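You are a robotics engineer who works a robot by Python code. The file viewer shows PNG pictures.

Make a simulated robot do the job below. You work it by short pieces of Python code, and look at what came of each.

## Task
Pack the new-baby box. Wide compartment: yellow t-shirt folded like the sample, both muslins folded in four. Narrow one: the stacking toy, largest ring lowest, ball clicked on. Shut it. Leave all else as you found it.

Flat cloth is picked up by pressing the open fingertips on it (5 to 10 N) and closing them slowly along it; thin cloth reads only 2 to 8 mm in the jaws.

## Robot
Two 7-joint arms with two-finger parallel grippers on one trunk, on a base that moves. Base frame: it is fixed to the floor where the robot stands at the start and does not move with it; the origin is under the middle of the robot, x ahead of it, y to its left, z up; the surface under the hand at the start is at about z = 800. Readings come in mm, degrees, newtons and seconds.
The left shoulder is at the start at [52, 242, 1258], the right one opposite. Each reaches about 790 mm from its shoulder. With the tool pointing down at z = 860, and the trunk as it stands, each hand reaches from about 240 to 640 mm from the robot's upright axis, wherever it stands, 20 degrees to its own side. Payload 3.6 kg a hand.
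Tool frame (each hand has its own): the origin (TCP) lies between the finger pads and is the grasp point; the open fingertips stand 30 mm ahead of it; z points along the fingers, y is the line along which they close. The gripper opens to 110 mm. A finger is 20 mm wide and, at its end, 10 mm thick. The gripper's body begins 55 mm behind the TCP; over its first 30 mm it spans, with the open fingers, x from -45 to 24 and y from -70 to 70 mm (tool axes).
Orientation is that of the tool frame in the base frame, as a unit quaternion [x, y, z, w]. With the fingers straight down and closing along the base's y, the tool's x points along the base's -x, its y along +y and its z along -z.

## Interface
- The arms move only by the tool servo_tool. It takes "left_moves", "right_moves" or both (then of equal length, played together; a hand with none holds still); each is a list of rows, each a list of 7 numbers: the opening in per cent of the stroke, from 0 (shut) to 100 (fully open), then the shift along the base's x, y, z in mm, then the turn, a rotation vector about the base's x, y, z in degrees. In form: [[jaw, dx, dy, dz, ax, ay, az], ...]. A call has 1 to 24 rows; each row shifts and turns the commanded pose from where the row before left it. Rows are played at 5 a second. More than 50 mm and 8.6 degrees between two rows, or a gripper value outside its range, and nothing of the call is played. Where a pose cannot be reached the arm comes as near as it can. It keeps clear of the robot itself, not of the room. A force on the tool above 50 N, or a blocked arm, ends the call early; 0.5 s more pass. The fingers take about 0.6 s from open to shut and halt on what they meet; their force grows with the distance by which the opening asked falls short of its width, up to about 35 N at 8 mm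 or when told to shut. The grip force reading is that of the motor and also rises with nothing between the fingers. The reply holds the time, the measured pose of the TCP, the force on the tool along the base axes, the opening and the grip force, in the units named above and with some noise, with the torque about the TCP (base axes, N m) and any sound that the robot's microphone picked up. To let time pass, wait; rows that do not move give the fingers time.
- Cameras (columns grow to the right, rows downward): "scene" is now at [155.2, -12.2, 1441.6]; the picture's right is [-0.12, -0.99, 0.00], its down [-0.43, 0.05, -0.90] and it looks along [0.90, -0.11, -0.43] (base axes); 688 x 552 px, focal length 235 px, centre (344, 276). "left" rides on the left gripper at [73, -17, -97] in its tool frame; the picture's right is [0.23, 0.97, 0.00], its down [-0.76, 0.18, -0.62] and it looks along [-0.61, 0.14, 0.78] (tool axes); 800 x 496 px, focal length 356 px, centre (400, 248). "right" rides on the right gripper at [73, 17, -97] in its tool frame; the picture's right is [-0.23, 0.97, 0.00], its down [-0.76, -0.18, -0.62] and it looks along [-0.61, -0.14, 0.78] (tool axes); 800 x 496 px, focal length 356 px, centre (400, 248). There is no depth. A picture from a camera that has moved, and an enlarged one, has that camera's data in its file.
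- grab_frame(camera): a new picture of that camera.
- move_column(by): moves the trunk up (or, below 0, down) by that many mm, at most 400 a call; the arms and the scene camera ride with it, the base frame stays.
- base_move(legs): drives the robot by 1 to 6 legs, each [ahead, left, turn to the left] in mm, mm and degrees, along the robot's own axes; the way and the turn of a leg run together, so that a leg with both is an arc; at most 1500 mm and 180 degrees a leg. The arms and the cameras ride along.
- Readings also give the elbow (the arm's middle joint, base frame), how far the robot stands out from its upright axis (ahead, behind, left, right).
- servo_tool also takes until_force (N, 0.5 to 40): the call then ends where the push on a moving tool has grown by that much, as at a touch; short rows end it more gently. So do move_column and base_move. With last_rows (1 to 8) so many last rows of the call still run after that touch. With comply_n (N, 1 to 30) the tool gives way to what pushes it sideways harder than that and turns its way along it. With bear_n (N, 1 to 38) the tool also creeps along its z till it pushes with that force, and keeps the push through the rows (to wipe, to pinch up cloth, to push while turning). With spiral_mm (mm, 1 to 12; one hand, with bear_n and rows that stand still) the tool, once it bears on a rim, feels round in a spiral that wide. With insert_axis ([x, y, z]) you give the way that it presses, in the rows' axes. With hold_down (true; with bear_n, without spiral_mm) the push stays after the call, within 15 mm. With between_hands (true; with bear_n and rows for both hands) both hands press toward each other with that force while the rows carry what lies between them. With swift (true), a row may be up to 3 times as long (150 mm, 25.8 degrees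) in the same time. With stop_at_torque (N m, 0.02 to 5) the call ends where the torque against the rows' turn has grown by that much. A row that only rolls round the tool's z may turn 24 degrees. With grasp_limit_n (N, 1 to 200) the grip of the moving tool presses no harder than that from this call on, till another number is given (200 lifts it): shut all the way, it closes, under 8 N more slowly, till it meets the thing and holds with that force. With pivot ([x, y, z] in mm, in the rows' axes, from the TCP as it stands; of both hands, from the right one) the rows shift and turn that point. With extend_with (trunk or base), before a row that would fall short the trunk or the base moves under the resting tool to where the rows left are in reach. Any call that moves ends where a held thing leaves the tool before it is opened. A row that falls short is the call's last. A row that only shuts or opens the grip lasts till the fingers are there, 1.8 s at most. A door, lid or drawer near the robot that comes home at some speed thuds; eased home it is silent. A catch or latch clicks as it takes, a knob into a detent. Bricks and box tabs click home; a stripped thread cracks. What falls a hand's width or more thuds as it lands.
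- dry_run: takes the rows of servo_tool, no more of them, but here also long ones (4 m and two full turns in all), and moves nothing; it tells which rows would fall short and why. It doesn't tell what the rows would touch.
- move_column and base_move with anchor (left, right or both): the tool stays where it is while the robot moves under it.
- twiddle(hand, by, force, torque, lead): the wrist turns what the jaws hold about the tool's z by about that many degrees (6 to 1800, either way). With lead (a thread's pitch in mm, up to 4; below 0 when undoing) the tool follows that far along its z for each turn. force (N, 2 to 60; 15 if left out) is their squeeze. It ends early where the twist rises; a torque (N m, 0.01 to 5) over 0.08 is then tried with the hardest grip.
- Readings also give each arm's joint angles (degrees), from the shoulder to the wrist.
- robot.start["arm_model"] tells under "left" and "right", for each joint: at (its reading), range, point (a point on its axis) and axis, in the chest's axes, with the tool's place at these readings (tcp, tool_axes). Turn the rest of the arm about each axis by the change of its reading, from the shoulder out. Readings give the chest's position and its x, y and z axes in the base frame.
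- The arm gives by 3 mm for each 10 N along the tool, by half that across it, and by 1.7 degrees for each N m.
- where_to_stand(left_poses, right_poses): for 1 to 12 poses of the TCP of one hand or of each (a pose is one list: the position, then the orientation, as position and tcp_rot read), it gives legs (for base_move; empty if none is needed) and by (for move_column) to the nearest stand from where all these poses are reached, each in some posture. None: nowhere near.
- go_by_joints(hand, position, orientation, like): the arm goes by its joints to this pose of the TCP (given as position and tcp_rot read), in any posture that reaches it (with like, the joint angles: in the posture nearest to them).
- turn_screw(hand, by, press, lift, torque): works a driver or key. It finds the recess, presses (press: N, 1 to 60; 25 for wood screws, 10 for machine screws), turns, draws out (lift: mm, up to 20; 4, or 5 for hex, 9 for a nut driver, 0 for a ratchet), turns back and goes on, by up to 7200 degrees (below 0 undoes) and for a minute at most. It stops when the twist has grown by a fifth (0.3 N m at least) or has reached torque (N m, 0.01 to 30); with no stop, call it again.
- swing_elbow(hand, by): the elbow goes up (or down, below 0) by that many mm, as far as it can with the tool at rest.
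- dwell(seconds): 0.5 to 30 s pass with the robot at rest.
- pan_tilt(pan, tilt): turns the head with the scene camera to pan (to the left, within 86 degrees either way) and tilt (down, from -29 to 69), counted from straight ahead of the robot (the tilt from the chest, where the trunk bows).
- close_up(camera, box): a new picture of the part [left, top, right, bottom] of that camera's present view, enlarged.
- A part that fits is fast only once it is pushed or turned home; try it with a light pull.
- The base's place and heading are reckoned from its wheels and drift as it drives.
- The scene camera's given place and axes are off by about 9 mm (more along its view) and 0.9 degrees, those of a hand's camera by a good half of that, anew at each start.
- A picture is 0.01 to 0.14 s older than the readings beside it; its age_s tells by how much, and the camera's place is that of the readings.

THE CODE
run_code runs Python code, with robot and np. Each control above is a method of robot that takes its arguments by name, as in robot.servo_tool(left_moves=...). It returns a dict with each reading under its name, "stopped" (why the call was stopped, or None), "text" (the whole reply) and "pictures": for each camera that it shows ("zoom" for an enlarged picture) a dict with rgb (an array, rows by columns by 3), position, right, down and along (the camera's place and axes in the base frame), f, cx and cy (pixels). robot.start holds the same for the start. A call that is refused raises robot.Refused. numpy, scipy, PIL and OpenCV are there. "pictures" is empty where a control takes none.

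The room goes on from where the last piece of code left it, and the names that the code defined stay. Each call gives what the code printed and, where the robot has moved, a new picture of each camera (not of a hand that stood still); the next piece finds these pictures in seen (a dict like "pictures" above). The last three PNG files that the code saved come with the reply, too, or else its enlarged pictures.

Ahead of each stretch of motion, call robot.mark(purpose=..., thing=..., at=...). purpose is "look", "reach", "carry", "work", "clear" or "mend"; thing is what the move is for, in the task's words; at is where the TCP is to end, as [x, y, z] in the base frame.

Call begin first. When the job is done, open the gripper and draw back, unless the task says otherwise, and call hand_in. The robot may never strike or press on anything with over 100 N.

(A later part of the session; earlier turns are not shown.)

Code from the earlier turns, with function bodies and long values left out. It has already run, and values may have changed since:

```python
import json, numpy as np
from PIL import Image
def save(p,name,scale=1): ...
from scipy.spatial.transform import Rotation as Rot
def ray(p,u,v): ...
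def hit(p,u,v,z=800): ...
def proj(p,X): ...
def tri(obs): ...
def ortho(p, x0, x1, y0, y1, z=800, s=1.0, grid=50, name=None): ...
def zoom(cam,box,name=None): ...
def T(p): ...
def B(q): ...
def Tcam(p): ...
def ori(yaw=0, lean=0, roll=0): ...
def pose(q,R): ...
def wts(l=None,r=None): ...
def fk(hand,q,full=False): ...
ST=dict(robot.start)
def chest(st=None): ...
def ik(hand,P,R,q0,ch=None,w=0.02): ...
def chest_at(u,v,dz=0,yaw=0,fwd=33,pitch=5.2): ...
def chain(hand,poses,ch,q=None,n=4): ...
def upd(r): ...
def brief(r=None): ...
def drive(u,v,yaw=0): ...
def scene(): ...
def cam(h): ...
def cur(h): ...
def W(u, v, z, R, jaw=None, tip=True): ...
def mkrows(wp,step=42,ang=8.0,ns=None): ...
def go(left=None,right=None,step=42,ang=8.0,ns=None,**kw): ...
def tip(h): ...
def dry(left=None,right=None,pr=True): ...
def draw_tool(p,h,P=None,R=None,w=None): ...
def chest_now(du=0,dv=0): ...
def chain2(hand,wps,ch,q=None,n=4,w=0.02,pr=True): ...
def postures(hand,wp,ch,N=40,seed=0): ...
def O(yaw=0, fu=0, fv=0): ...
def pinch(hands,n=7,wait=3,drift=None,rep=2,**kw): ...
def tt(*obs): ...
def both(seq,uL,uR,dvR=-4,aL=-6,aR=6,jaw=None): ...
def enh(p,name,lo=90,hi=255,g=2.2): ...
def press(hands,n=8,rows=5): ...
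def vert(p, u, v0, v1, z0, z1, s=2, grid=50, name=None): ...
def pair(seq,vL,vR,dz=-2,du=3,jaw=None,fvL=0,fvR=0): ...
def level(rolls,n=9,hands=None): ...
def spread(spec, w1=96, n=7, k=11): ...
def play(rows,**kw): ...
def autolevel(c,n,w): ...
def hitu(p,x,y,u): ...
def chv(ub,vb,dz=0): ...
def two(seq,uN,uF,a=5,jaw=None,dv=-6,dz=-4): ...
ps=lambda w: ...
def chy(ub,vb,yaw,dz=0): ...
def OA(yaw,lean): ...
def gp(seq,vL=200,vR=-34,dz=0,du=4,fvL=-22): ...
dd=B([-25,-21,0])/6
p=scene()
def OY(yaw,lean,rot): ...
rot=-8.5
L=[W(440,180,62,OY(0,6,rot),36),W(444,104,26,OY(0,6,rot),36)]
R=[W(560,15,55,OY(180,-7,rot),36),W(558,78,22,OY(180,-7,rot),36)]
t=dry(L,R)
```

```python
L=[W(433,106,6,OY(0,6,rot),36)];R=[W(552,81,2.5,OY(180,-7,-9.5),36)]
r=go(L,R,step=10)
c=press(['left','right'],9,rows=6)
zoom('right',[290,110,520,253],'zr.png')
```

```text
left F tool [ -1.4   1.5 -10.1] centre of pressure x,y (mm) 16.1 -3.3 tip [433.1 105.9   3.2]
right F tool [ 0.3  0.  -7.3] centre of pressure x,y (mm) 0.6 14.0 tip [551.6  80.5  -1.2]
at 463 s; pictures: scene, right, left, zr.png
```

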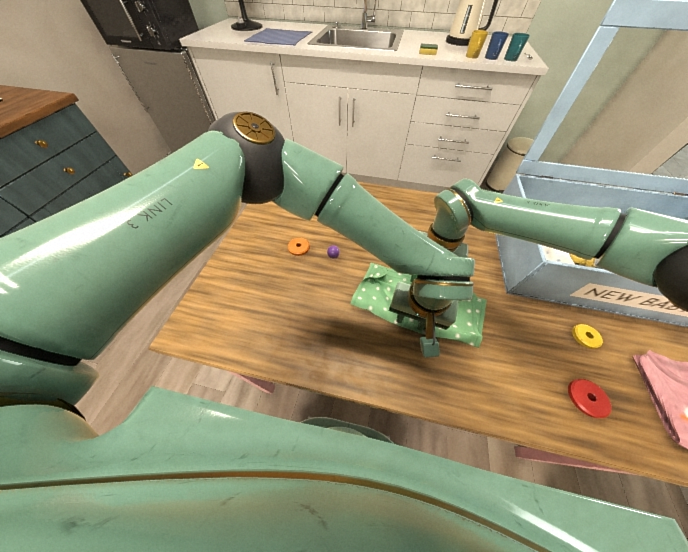

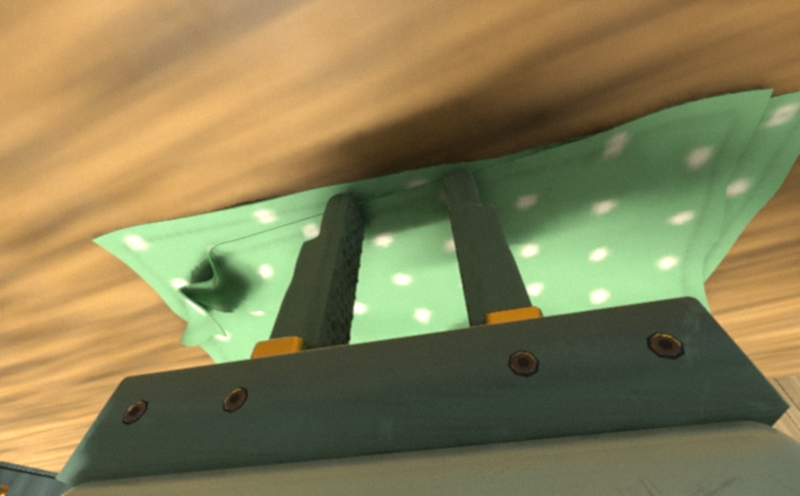

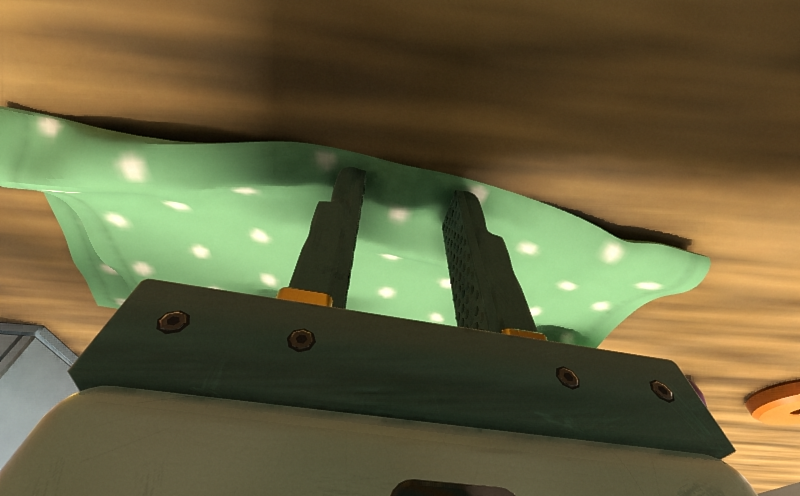

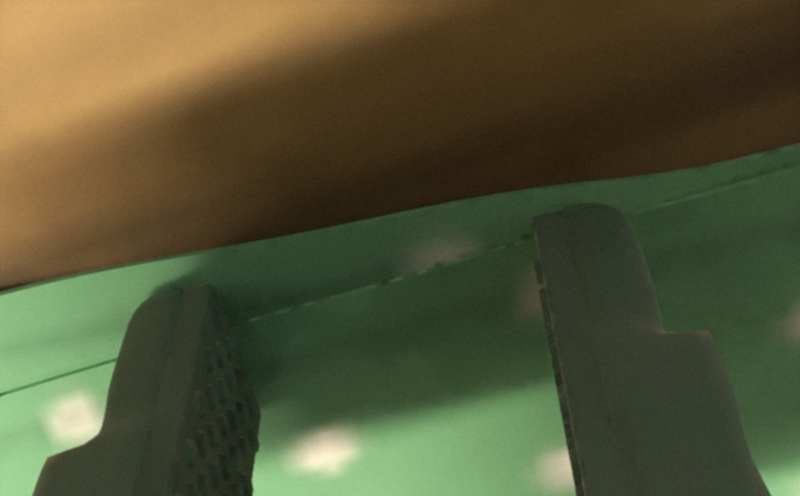

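```python
robot.mark(purpose='work',thing='green muslin: pinch for the second fold',at=[float(x) for x in cur('left')[0]])
level({'right':-0.45},n=10,hands=['left','right'])
r=pinch(['left','right'],n=10,wait=1)
if r['stopped'] and ST['left_gripper_width']>6: r=pinch(['left','right'],n=10,wait=4)
brief();print(tip('left'),tip('right'))
zoom('right',[290,110,520,253],'zr.png')
```

```text
>> stopped in row 11 (left hand): the held thing left the tool; the commanded pose is now the measured one
left T [430.6 105.7 833. ] z [ 0.11 -0.03 -0.99] x [-0.98  0.14 -0.11] w 2.3 gf 32.1 F [0.1, 0.1, 10.4] q [ 100   -7 -116   93 -119   75 -106]
right T [555.6  81.3 828.5] z [-0.11  0.01 -0.99] x [ 0.98 -0.17 -0.11] w 2.0 gf 35.0 F [0.6, -0.6, 10.2] q [  90   23 -102   81 -117   90   42]
t 470.6 stopped: None base [ 37.6 191.4] 13.5 chest [ 100.8  190.9 1163. ] pitch 9.7
[433.8 104.9   3.2] [552.2  81.7  -1.3]
at 471 s; pictures: scene, right, left, zr.png
```

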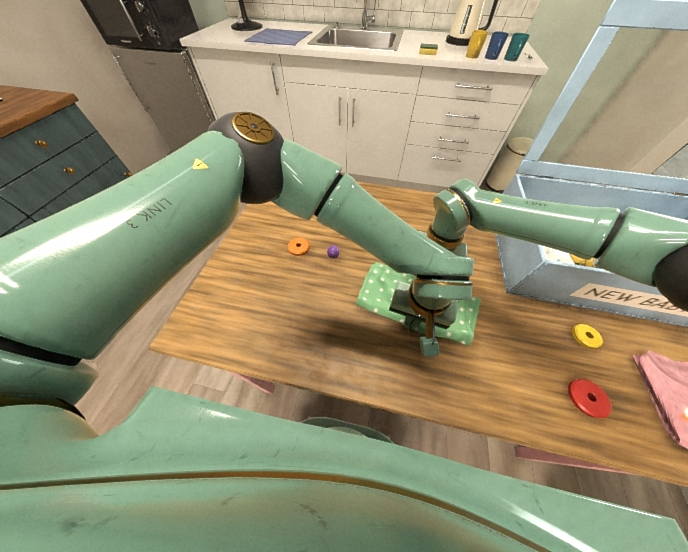

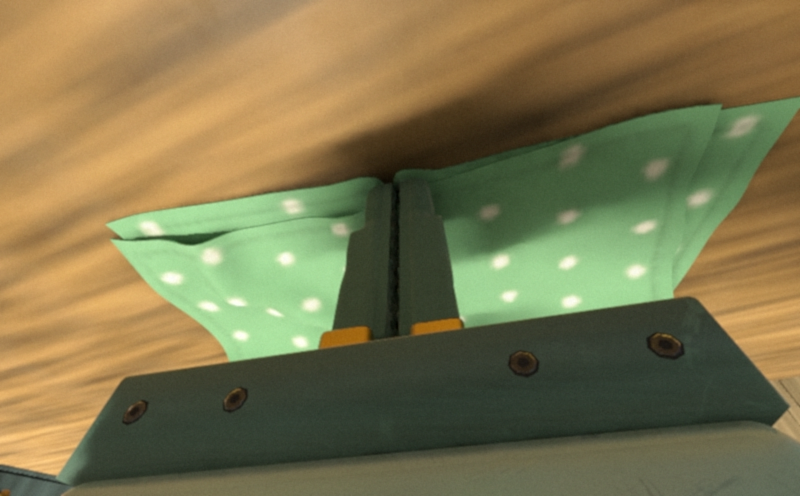

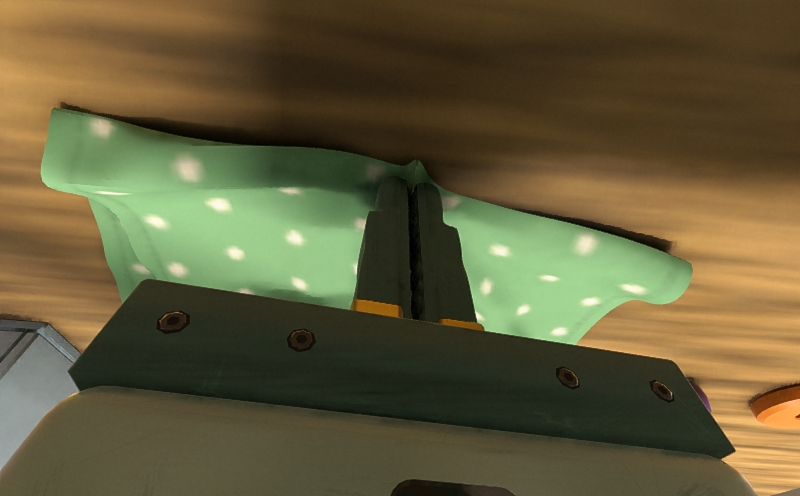

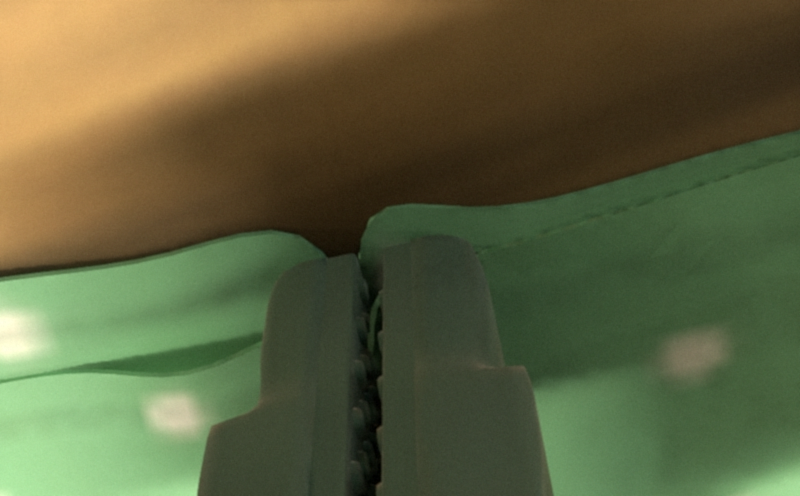

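```python
L=[W(434,105,30,OY(0,6,rot)),W(445,112,120,OY(0,6,rot)),W(478,128,200,O(0,5))]
R=[W(553,82,26,OY(180,-7,-9.5)),W(565,89,116,OY(180,-7,-9.5)),W(600,121,196,O(180,-5))]
t=dry(L,R)
if 'every row' in t:
    robot.mark(purpose='work',thing='green muslin: fold in four',at=[float(x) for x in L[-1][0]])
    r=go(L,R,step=[14,24,24])
    brief()
    z=zoom('scene',[350,180,530,324],'z.png')
```

```text
every row is in reach
left T [ 475.4  128.2 1025.5] z [ 0.08  0.   -1.  ] x [-1.    0.   -0.08] w 2.0 gf 30.5 F [-0.4, 0.2, -1.0] q [ 122    0 -104   92 -100   92 -120]
right T [ 602.3  120.9 1021.5] z [-0.09 -0.   -1.  ] x [ 1.    0.   -0.09] w 2.0 gf 35.0 F [0.3, -0.7, 0.0] q [ 112   14 -100   69 -108  110   18]
t 473.1 stopped: None base [ 37.6 191.4] 13.5 chest [ 102.1  190.6 1162.6] pitch 9.8
at 473 s; pictures: scene, right, left, z.png
```

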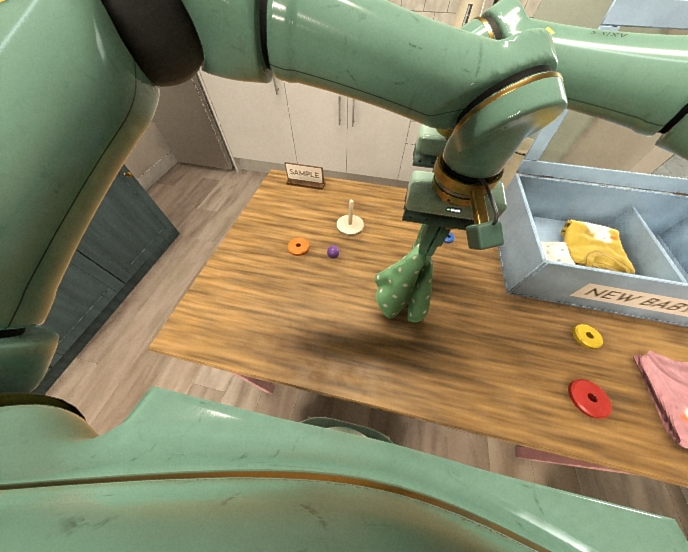

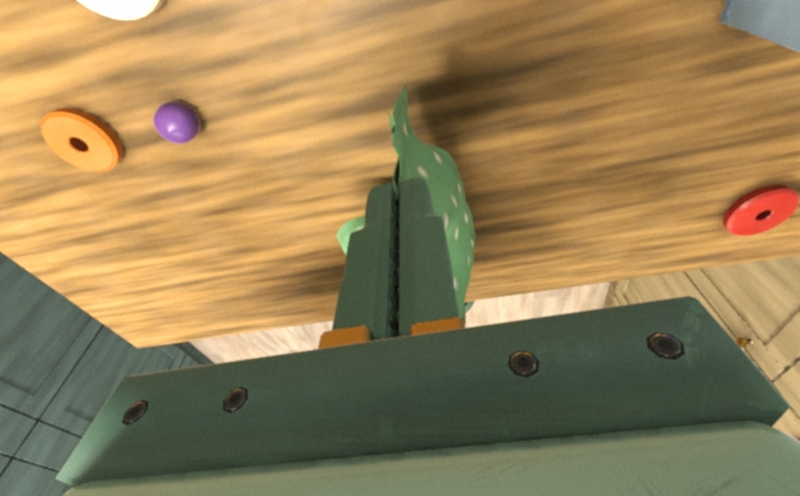

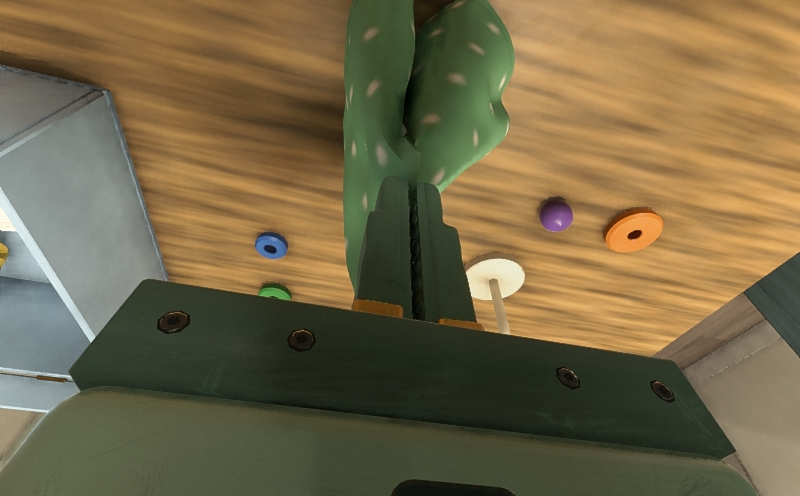

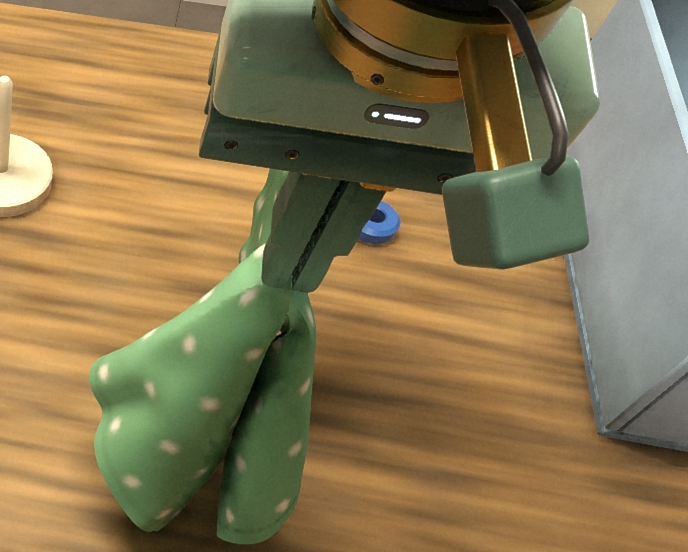

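```python
zr=zoom('right',[300,60,520,330],'zr.png');zl=zoom('left',[290,0,560,300],'zl.png');z=zoom('scene',[360,215,500,327],'z.png')
```

```text
at 474 s; pictures: zr.png, zl.png, z.png
```

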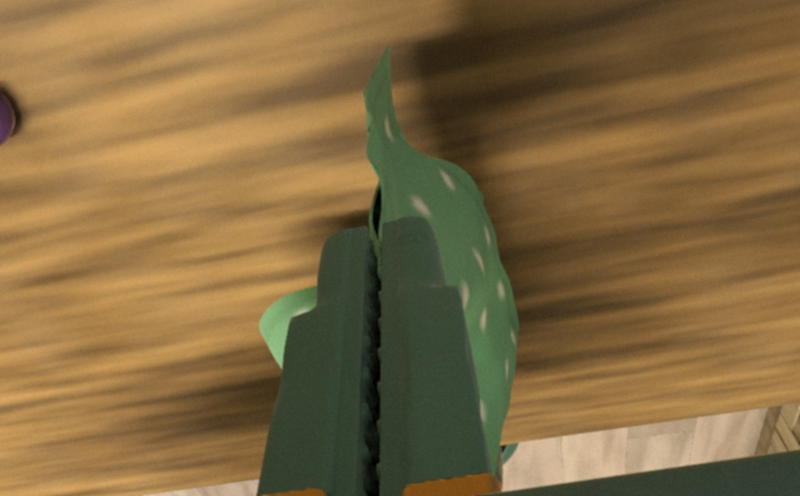

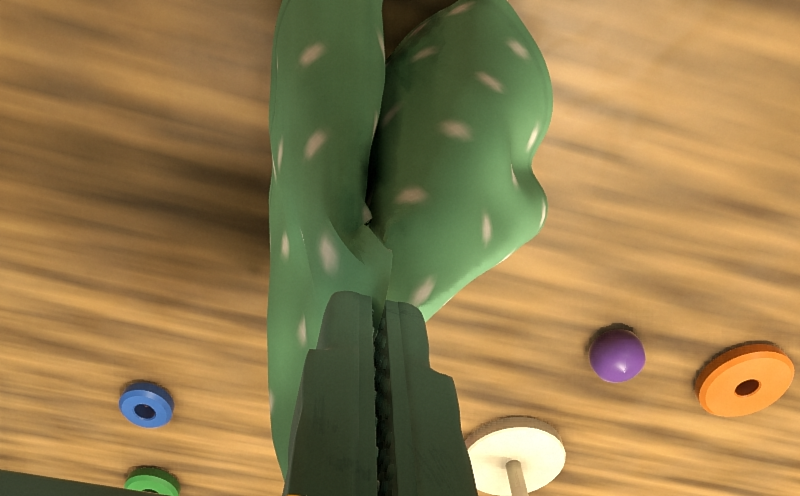

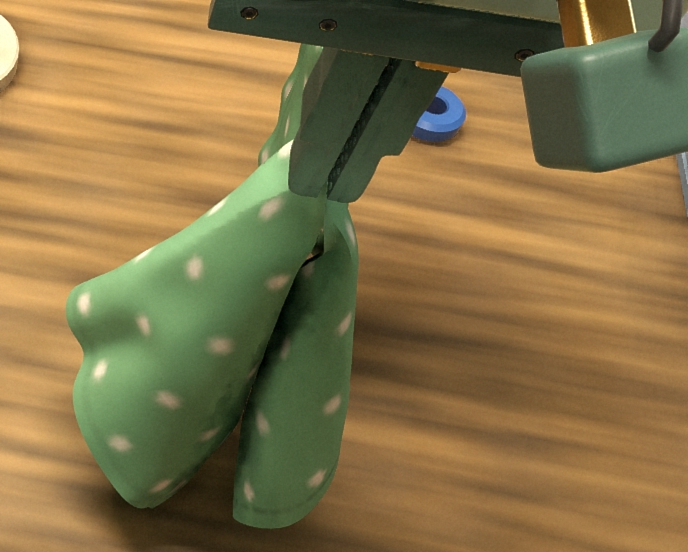

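```python
print('lobe',tt((z,70,305),(zl,546,212)),tt((z,70,305),(zr,260,325)))
print('dots',tt((z,268,208),(zl,422,291)),tt((z,218,345),(zl,456,130)),tt((z,167,398),(zl,489,82)),tt((z,118,443),(zl,517,47)),tt((z,162,487),(zl,462,8)))
print('right dots',tt((z,332,404),(zl,312,55)),tt((z,345,324),(zl,316,144)))
for zz in(55,70): print(T(hit(z,265,527,800+zz)),T(hit(z,143,508,800+zz)),T(hit(zr,388,47,796+zz)),T(hit(z,260,165,800+zz)))
print(tip('left'),tip('right'))
```

```text
lobe (array([480.6, 203.9,  91.1]), [array([0.8, 1.8]), array([0.6, 2.1])]) (array([491.6, 204. ,  76.2]), [array([0.6, 0.2]), array([-0.5,  0. ])])
dots (array([473.8, 144.3, 181.5]), [array([0.2, 0.3]), array([0.2, 0.6])]) (array([446.7, 149.3, 133.4]), [array([-0.1, -0.4]), array([-0.2, -0.4])]) (array([439.1, 161.5, 101.9]), [array([0.2, 0.1]), array([0.1, 0.2])]) (array([432.9, 175. ,  69.5]), [array([0.7, 0.7]), array([0.5, 1.1])]) (array([427.9, 153.8,  49.5]), [array([-1.2, -1.5]), array([-1.1, -1.8])])
right dots (array([441. , 103.8, 117.1]), [array([-0.9, -0.9]), array([-1.1, -1.3])]) (array([453.5, 109.5, 151.4]), [array([-1.3, -1.5]), array([-1.6, -2.1])])
[416.  111.5 855. ] [413.7 160.6 855. ] [594.  117.1 851. ] [609.4 123.9 855. ]
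[408.8 114.8 870. ] [406.6 162.2 870. ] [599.2 116.3 866. ] [595.6 126.8 870. ]
[477.9 128.3 195.6] [599.6 120.9 191.6]
at 474 s; pictures: none, as the robot has not moved
```

```python
L=[W(492,118,250,O(0,20))];R=[W(602,121,198,O(180,-2))]
t=dry(L,R)
if 'every row' in t:
    robot.mark(purpose='mend',thing='green muslin: let the layers hang square',at=[float(x) for x in L[-1][0]])
    r=go(L,R,step=20)
    upd(robot.dwell(seconds=1))
    brief()
    zr=zoom('right',[300,40,520,330],'zr.png');zl=zoom('left',[290,0,560,300],'zl.png');z=zoom('scene',[350,190,510,318],'z.png')
```

```text
every row is in reach
left T [ 482.7  118.2 1077.1] z [ 0.34 -0.   -0.94] x [-0.94  0.   -0.34] w 2.0 gf 30.6 F [3.4, 1.3, -4.4] q [ 131   -1 -103   97 -107   91 -112]
right T [ 601.9  121.6 1028.9] z [-0.04  0.   -1.  ] x [ 1.    0.   -0.04] w 2.0 gf 35.4 F [-4.1, -1.9, 3.4] q [ 112   15 -100   72 -109  108   21]
t 475.9 stopped: None base [ 37.6 191.4] 13.5 chest [ 102.   190.7 1162.6] pitch 9.8
at 476 s; pictures: scene, right, left, zr.png, zl.png, z.png
```

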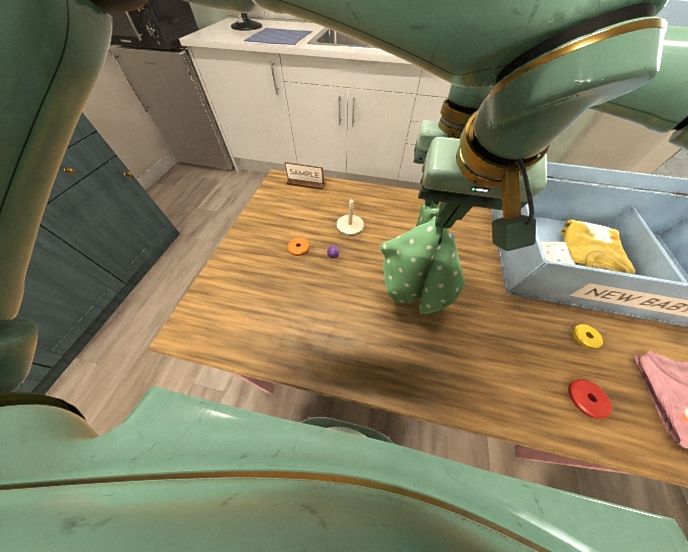

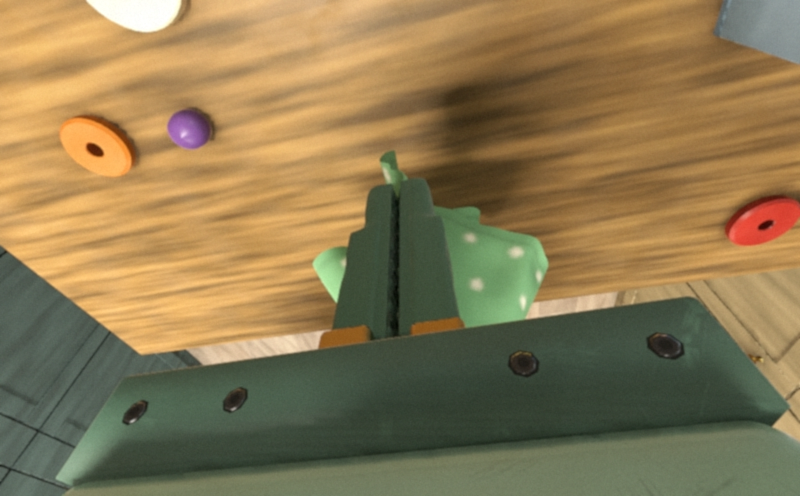

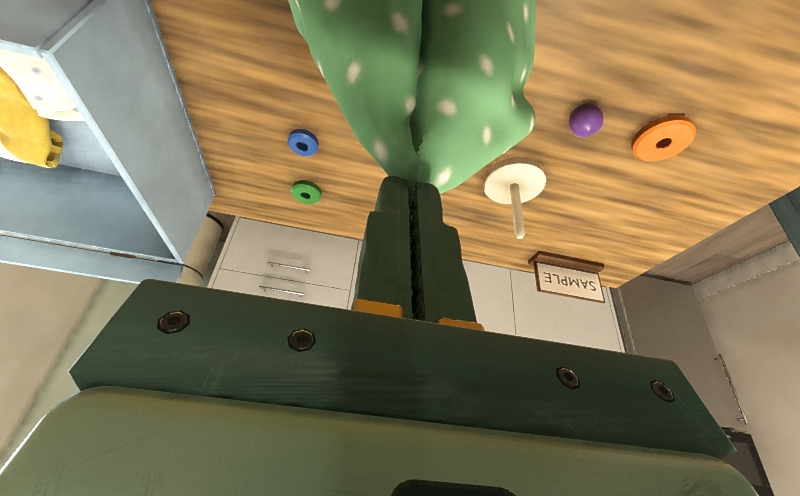

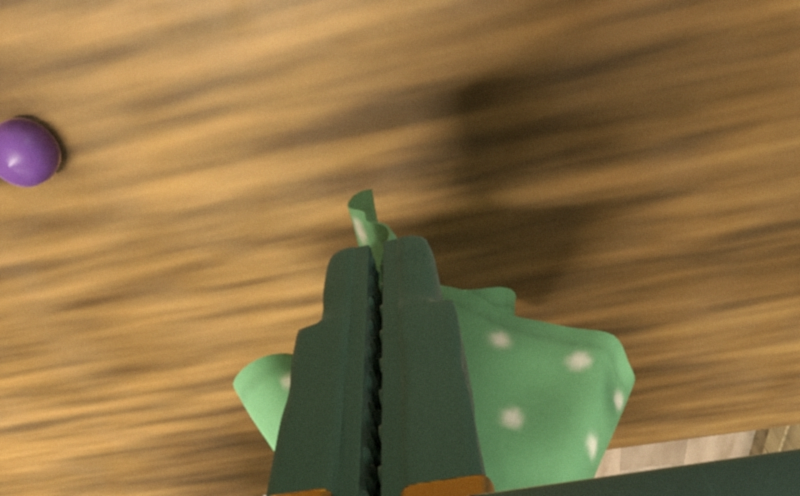

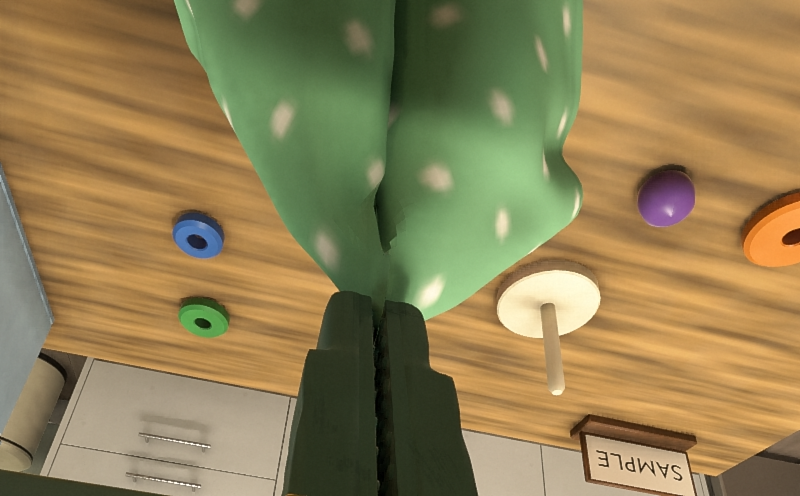

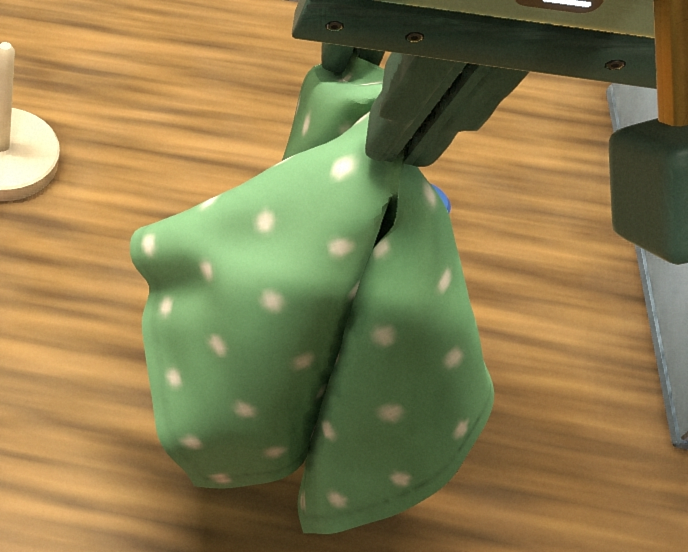

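```python
L=[W(493,122,215,O(0,10)),W(490,127,182,O(0,4))];R=[W(599,121,199,O(180,-4)),W(599,120,204,O(180,-6))]
t=dry(L,R)
if 'every row' in t:
    r=go(L,R,step=18)
    upd(robot.dwell(seconds=1))
    brief()
    zr=zoom('right',[300,20,520,330],'zr.png');zl=zoom('left',[290,0,560,300],'zl.png');z=zoom('scene',[350,200,510,328],'z.png')
```

```text
every row is in reach
left T [ 487.   126.6 1013.7] z [ 0.07  0.   -1.  ] x [-1.    0.   -0.07] w 2.0 gf 30.6 F [-0.4, 0.0, -0.7] q [ 120    0 -105   89 -100   90 -122]
right T [ 603.2  119.5 1032.3] z [-0.09 -0.01 -1.  ] x [ 1.   -0.   -0.09] w 2.0 gf 34.9 F [0.1, -0.8, -0.4] q [ 113   13 -101   68 -107  111   17]
t 478.7 stopped: None base [ 37.6 191.4] 13.5 chest [ 102.   190.7 1162.6] pitch 9.8
at 479 s; pictures: scene, right, left, zr.png, zl.png, z.png
```

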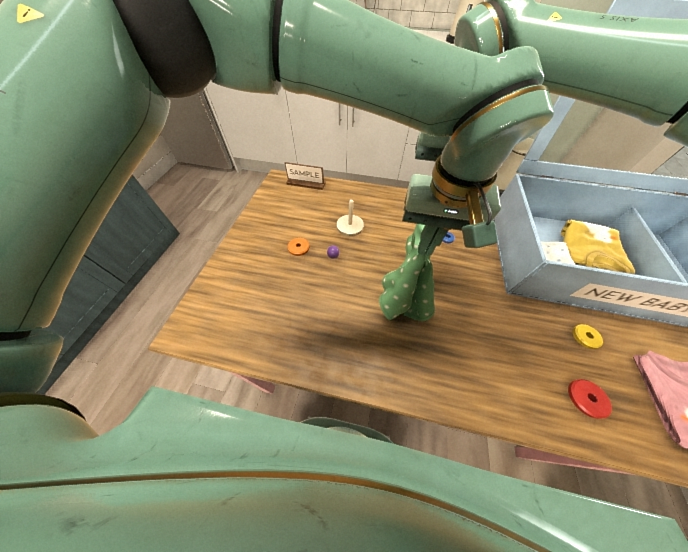

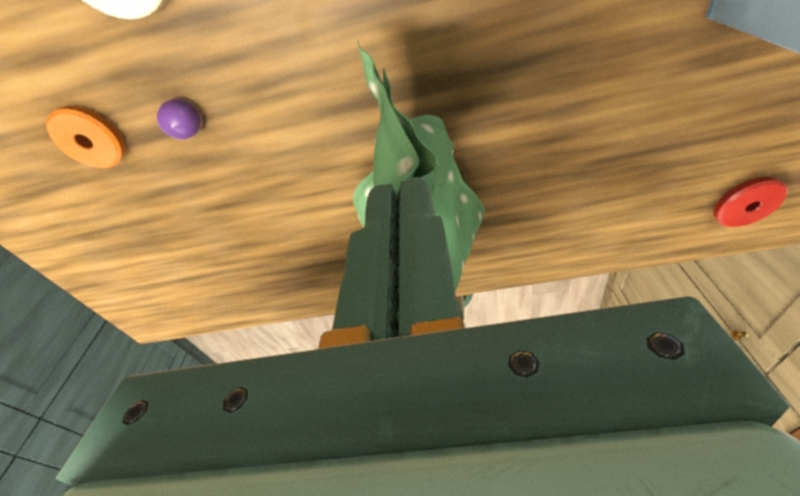

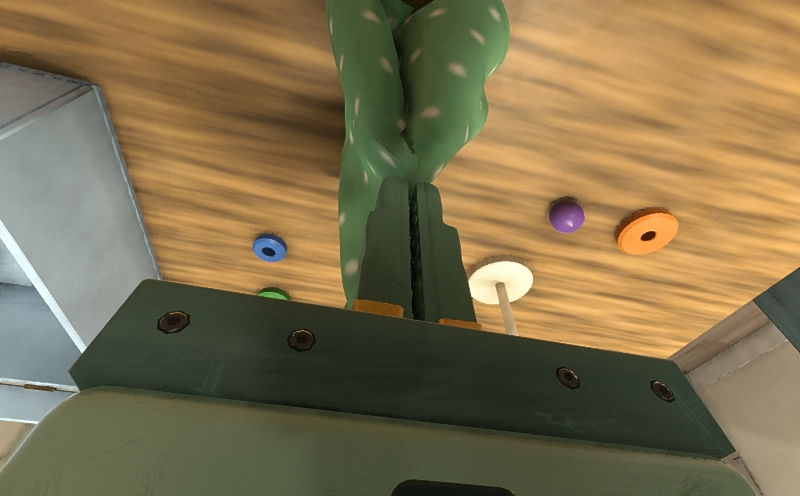

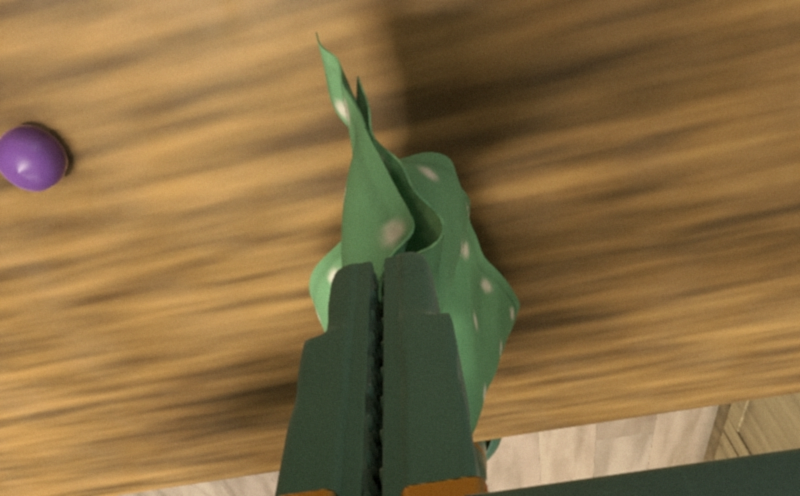

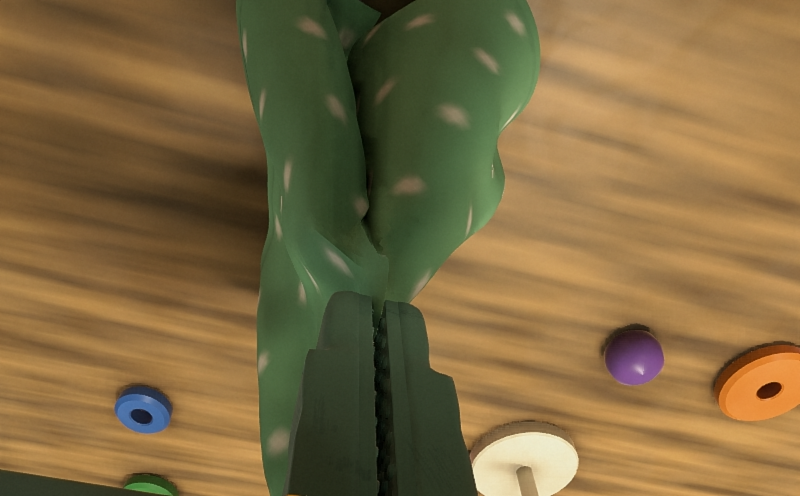

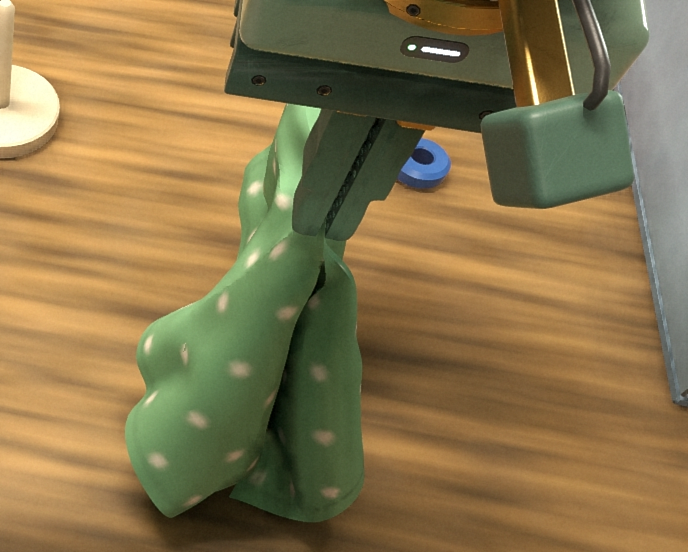

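```python
def rp(cu,cv,zL,zR,rot,sep=108,aL=5,aR=-6,fv=0):
    e=np.array([np.cos(np.radians(rot)),np.sin(np.radians(rot))]);c=np.array([cu,cv])
    l=c-e*sep/2;r_=c+e*sep/2+[5,-8];Z=Rot.from_euler('z',rot,degrees=True)
    return W(l[0],l[1],zL,Z*O(0,aL,fv)),W(r_[0],r_[1],zR-4,Z*O(180,aR,fv))
ws=[rp(540,135,200,204,-30,110),rp(535,145,205,205,-62,112)]
L=[w[0] for w in ws];R=[w[1] for w in ws]
t=dry(L,R)
if 'every row' in t:
    robot.mark(purpose='look',thing='green muslin: how its layers hang',at=[float(x) for x in L[-1][0]])
    r=go(L,R,step=14,ang=6)
    upd(robot.dwell(seconds=1))
    brief()
    z=zoom('scene',[335,185,505,321],'z.png')
```

```text
left hand would fall short: row 2 (row 2: joint 7 at its end; short by 17.0 mm and 15.0 degrees; another posture of the arm reaches the last pose)
at 479 s; pictures: scene
```

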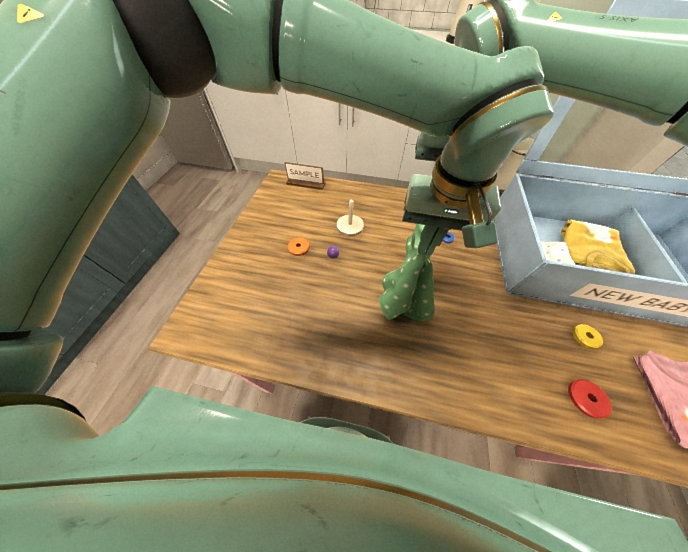

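```python
for rr,cv in[(-42,170),(-38,170),(-35,160),(-30,160)]:
    ws=[rp(535,cv,205,205,rr,112)]
    L=[w[0] for w in ws];R=[w[1] for w in ws]
    t=dry(L,R)
    if 'every row' in t: break
if 'every row' in t:
    print(rr,cv)
    robot.mark(purpose='look',thing='green muslin: how its layers hang',at=[float(x) for x in L[-1][0]])
    r=go(L,R,step=10,ang=5)
    upd(robot.dwell(seconds=1))
    brief()
    z=zoom('scene',[320,185,490,321],'z.png')
```

```text
every row is in reach
-42 170
left T [ 491.9  209.7 1035.2] z [ 0.06 -0.05 -1.  ] x [-0.74  0.66 -0.08] w 2.0 gf 30.9 F [-0.3, 0.1, -0.6] q [ 124   16 -106  102  -97   87 -166]
right T [ 583.5  122.4 1030.4] z [-0.08  0.08 -0.99] x [ 0.74 -0.66 -0.11] w 2.0 gf 35.0 F [0.0, -0.7, -0.2] q [ 110   19  -94   77 -110  109   65]
t 482.2 stopped: None base [ 37.6 191.4] 13.5 chest [ 102.   190.7 1162.6] pitch 9.8
at 482 s; pictures: scene, right, left, z.png
```

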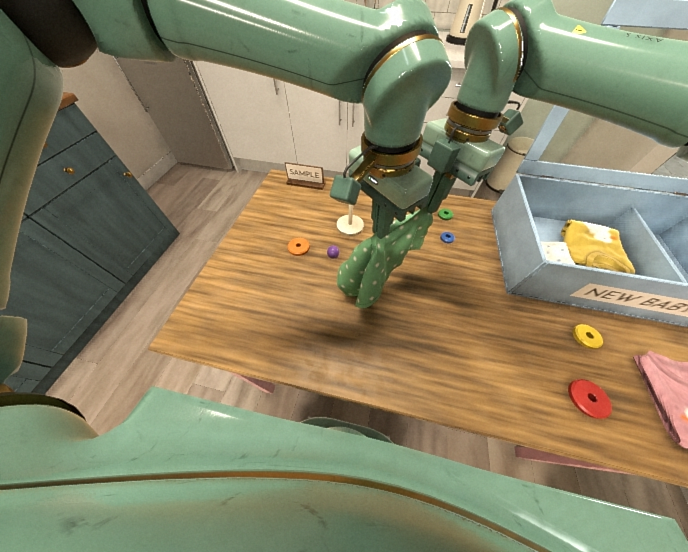

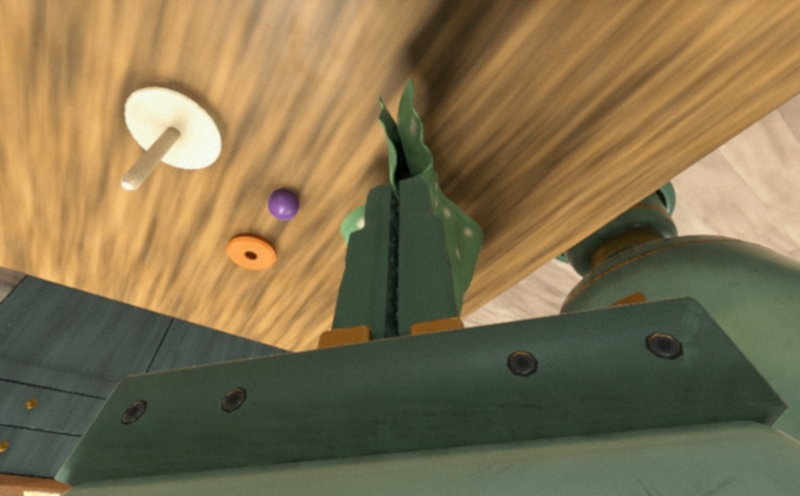

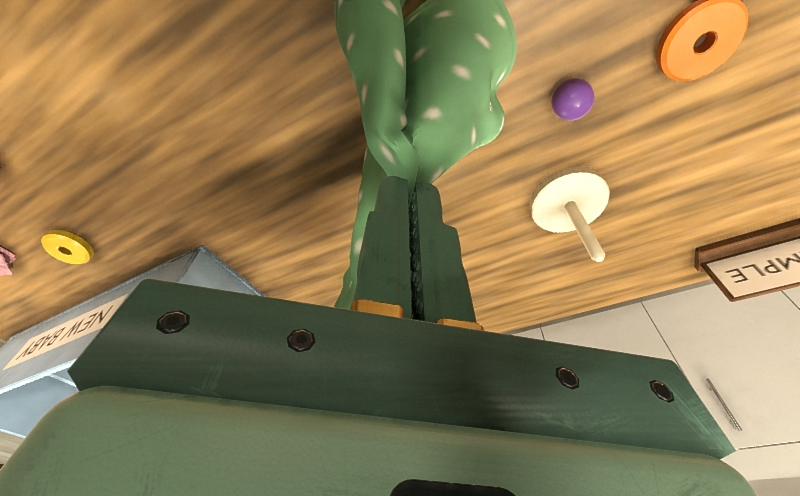

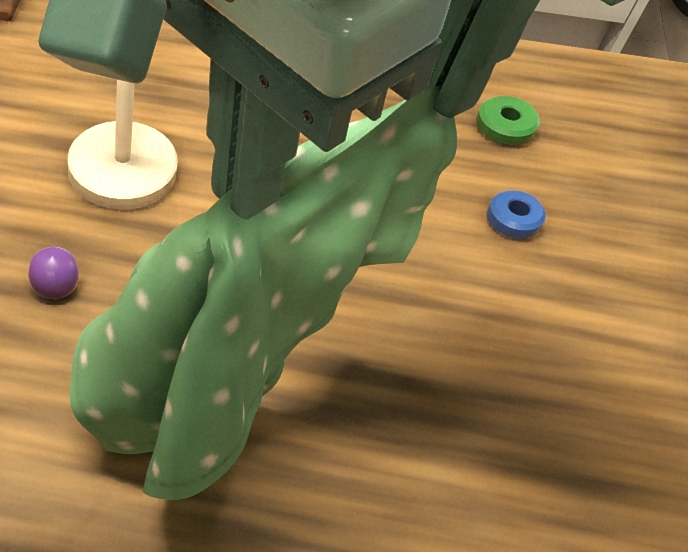

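```python
zr=zoom('right',[335,65,495,225],'zr.png');z=zoom('scene',[385,200,445,275],'z.png');z2=zoom('scene',[330,235,410,315],'z2.png')
```

```text
at 482 s; pictures: zr.png, z.png, z2.png
```

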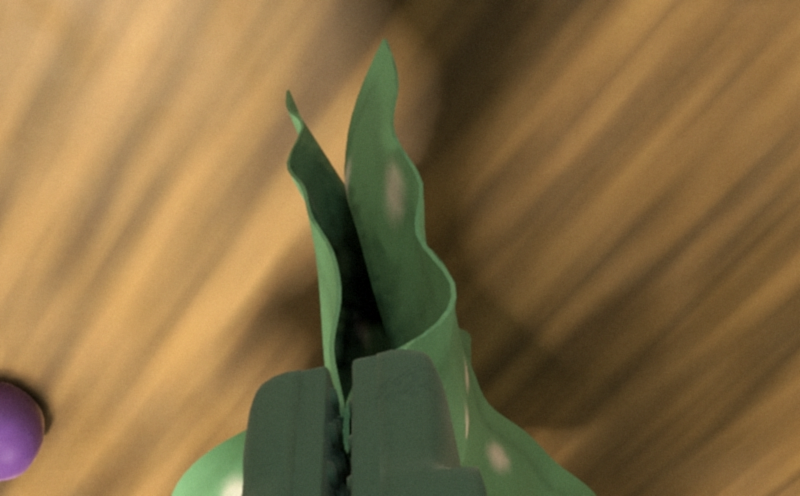

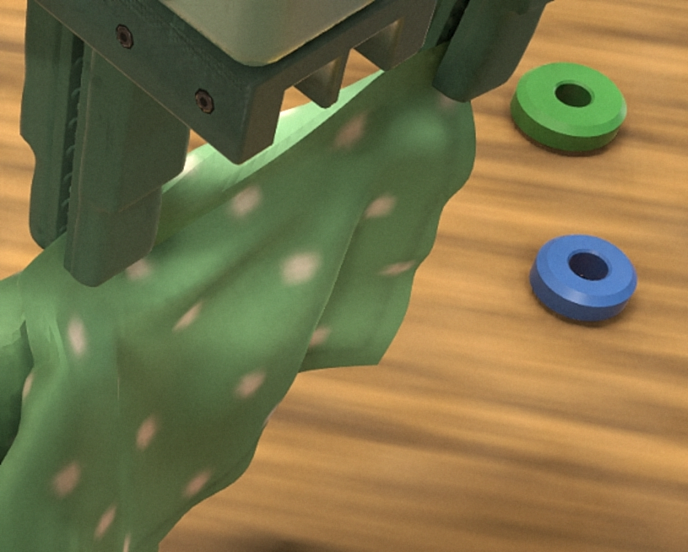

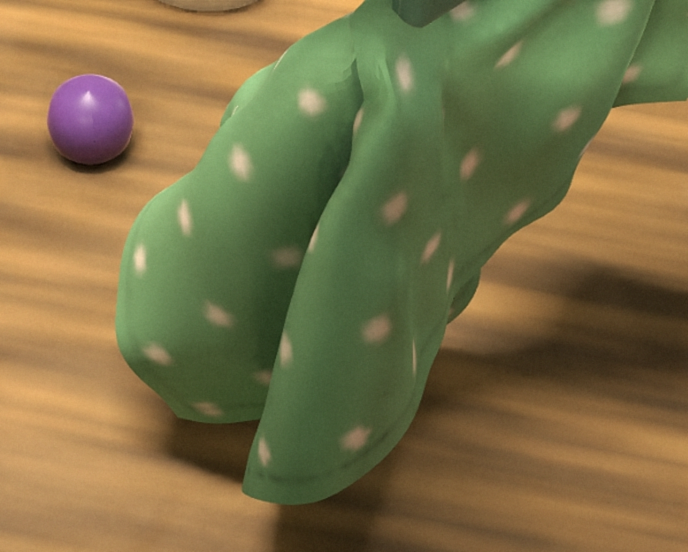

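```python
w1=rp(530,140,290,290,-20,112)
L=[w1[0],W(478,163,292,O(-18,6),30),W(480,215,300,O(20,4,-15),60),W(505,215,262,O(90,0,-55),70)]
R=[w1[1],W(588,111,288,O(162,-5)),W(560,70,335,O(205,-2)),W(520,30,362,O(270,0))]
t=dry(L,R)
if 'every row' in t:
    robot.mark(purpose='mend',thing='green muslin: regrip by the two corners of the held edge',at=[float(x) for x in L[-1][0]])
    r=go(L,R,step=[26,10,24,24],ang=7,ns=[0,2,0,0])
    upd(robot.dwell(seconds=2.5))
    brief()
    z=zoom('scene',[380,90,600,310],'z.png')
```

```text
every row is in reach
left T [ 505.   239.9 1079.9] z [ 0.   -0.82 -0.58] x [-0.01 -0.58  0.82] w 68.6 gf 0.0 F [-1.0, 0.2, -0.3] q [ 97  46 -81 111 -76  57 -50]
right T [ 519.3   30.  1192.4] z [-0.    0.01 -1.  ] x [0.   1.   0.01] w 2.0 gf 34.6 F [0.0, -0.7, -0.4] q [ 138   33 -104   91  -99  121  -74]
t 491.1 stopped: None base [ 37.6 191.4] 13.5 chest [ 102.   190.9 1163.7] pitch 9.8
at 491 s; pictures: scene, right, left, z.png
```

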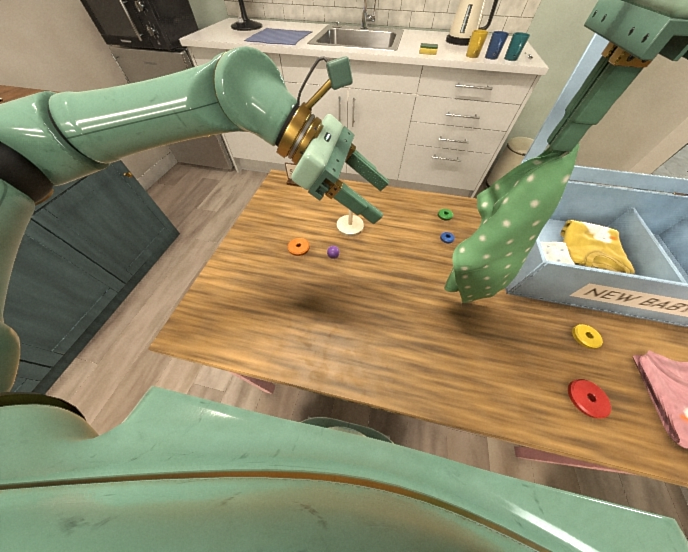

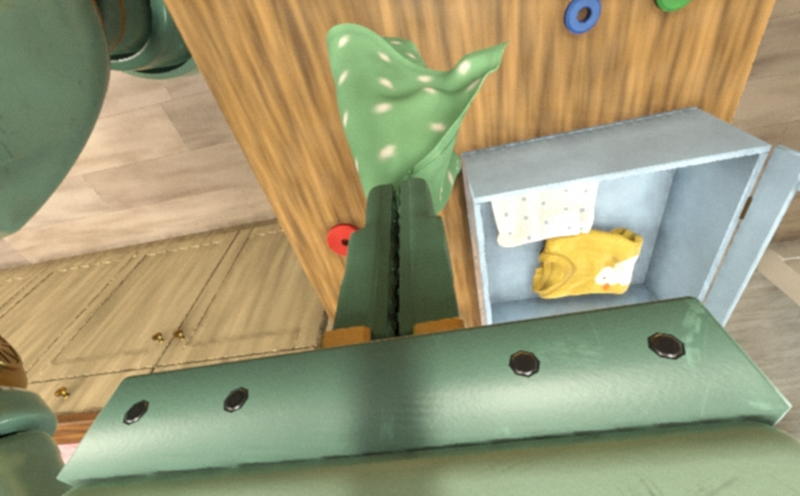

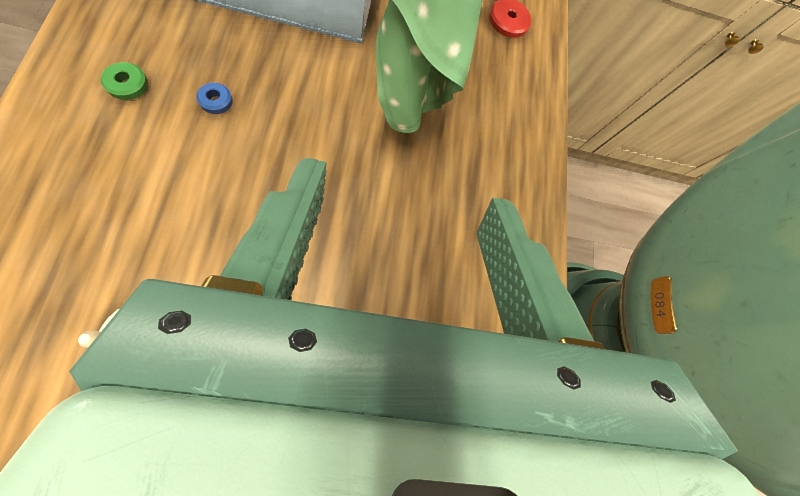

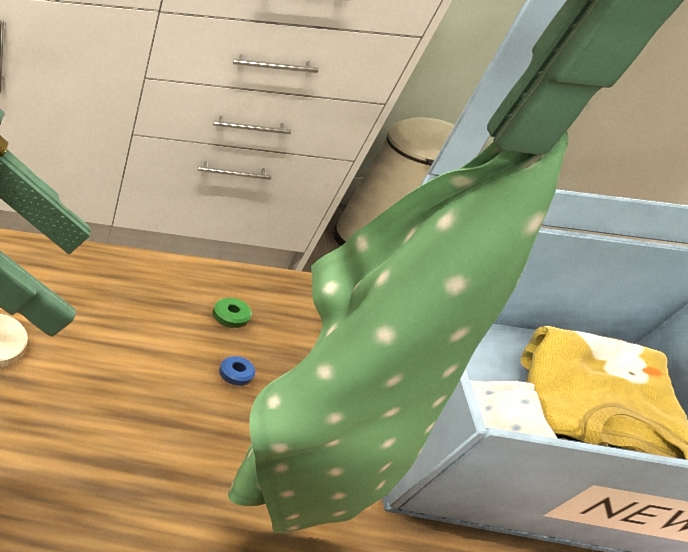

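```python
zr=zoom('right',[300,10,540,230],'zr.png');zl=zoom('left',[340,0,540,150],'zl.png');z=zoom('scene',[440,140,590,260],'z.png')
```

```text
at 492 s; pictures: zr.png, zl.png, z.png
```

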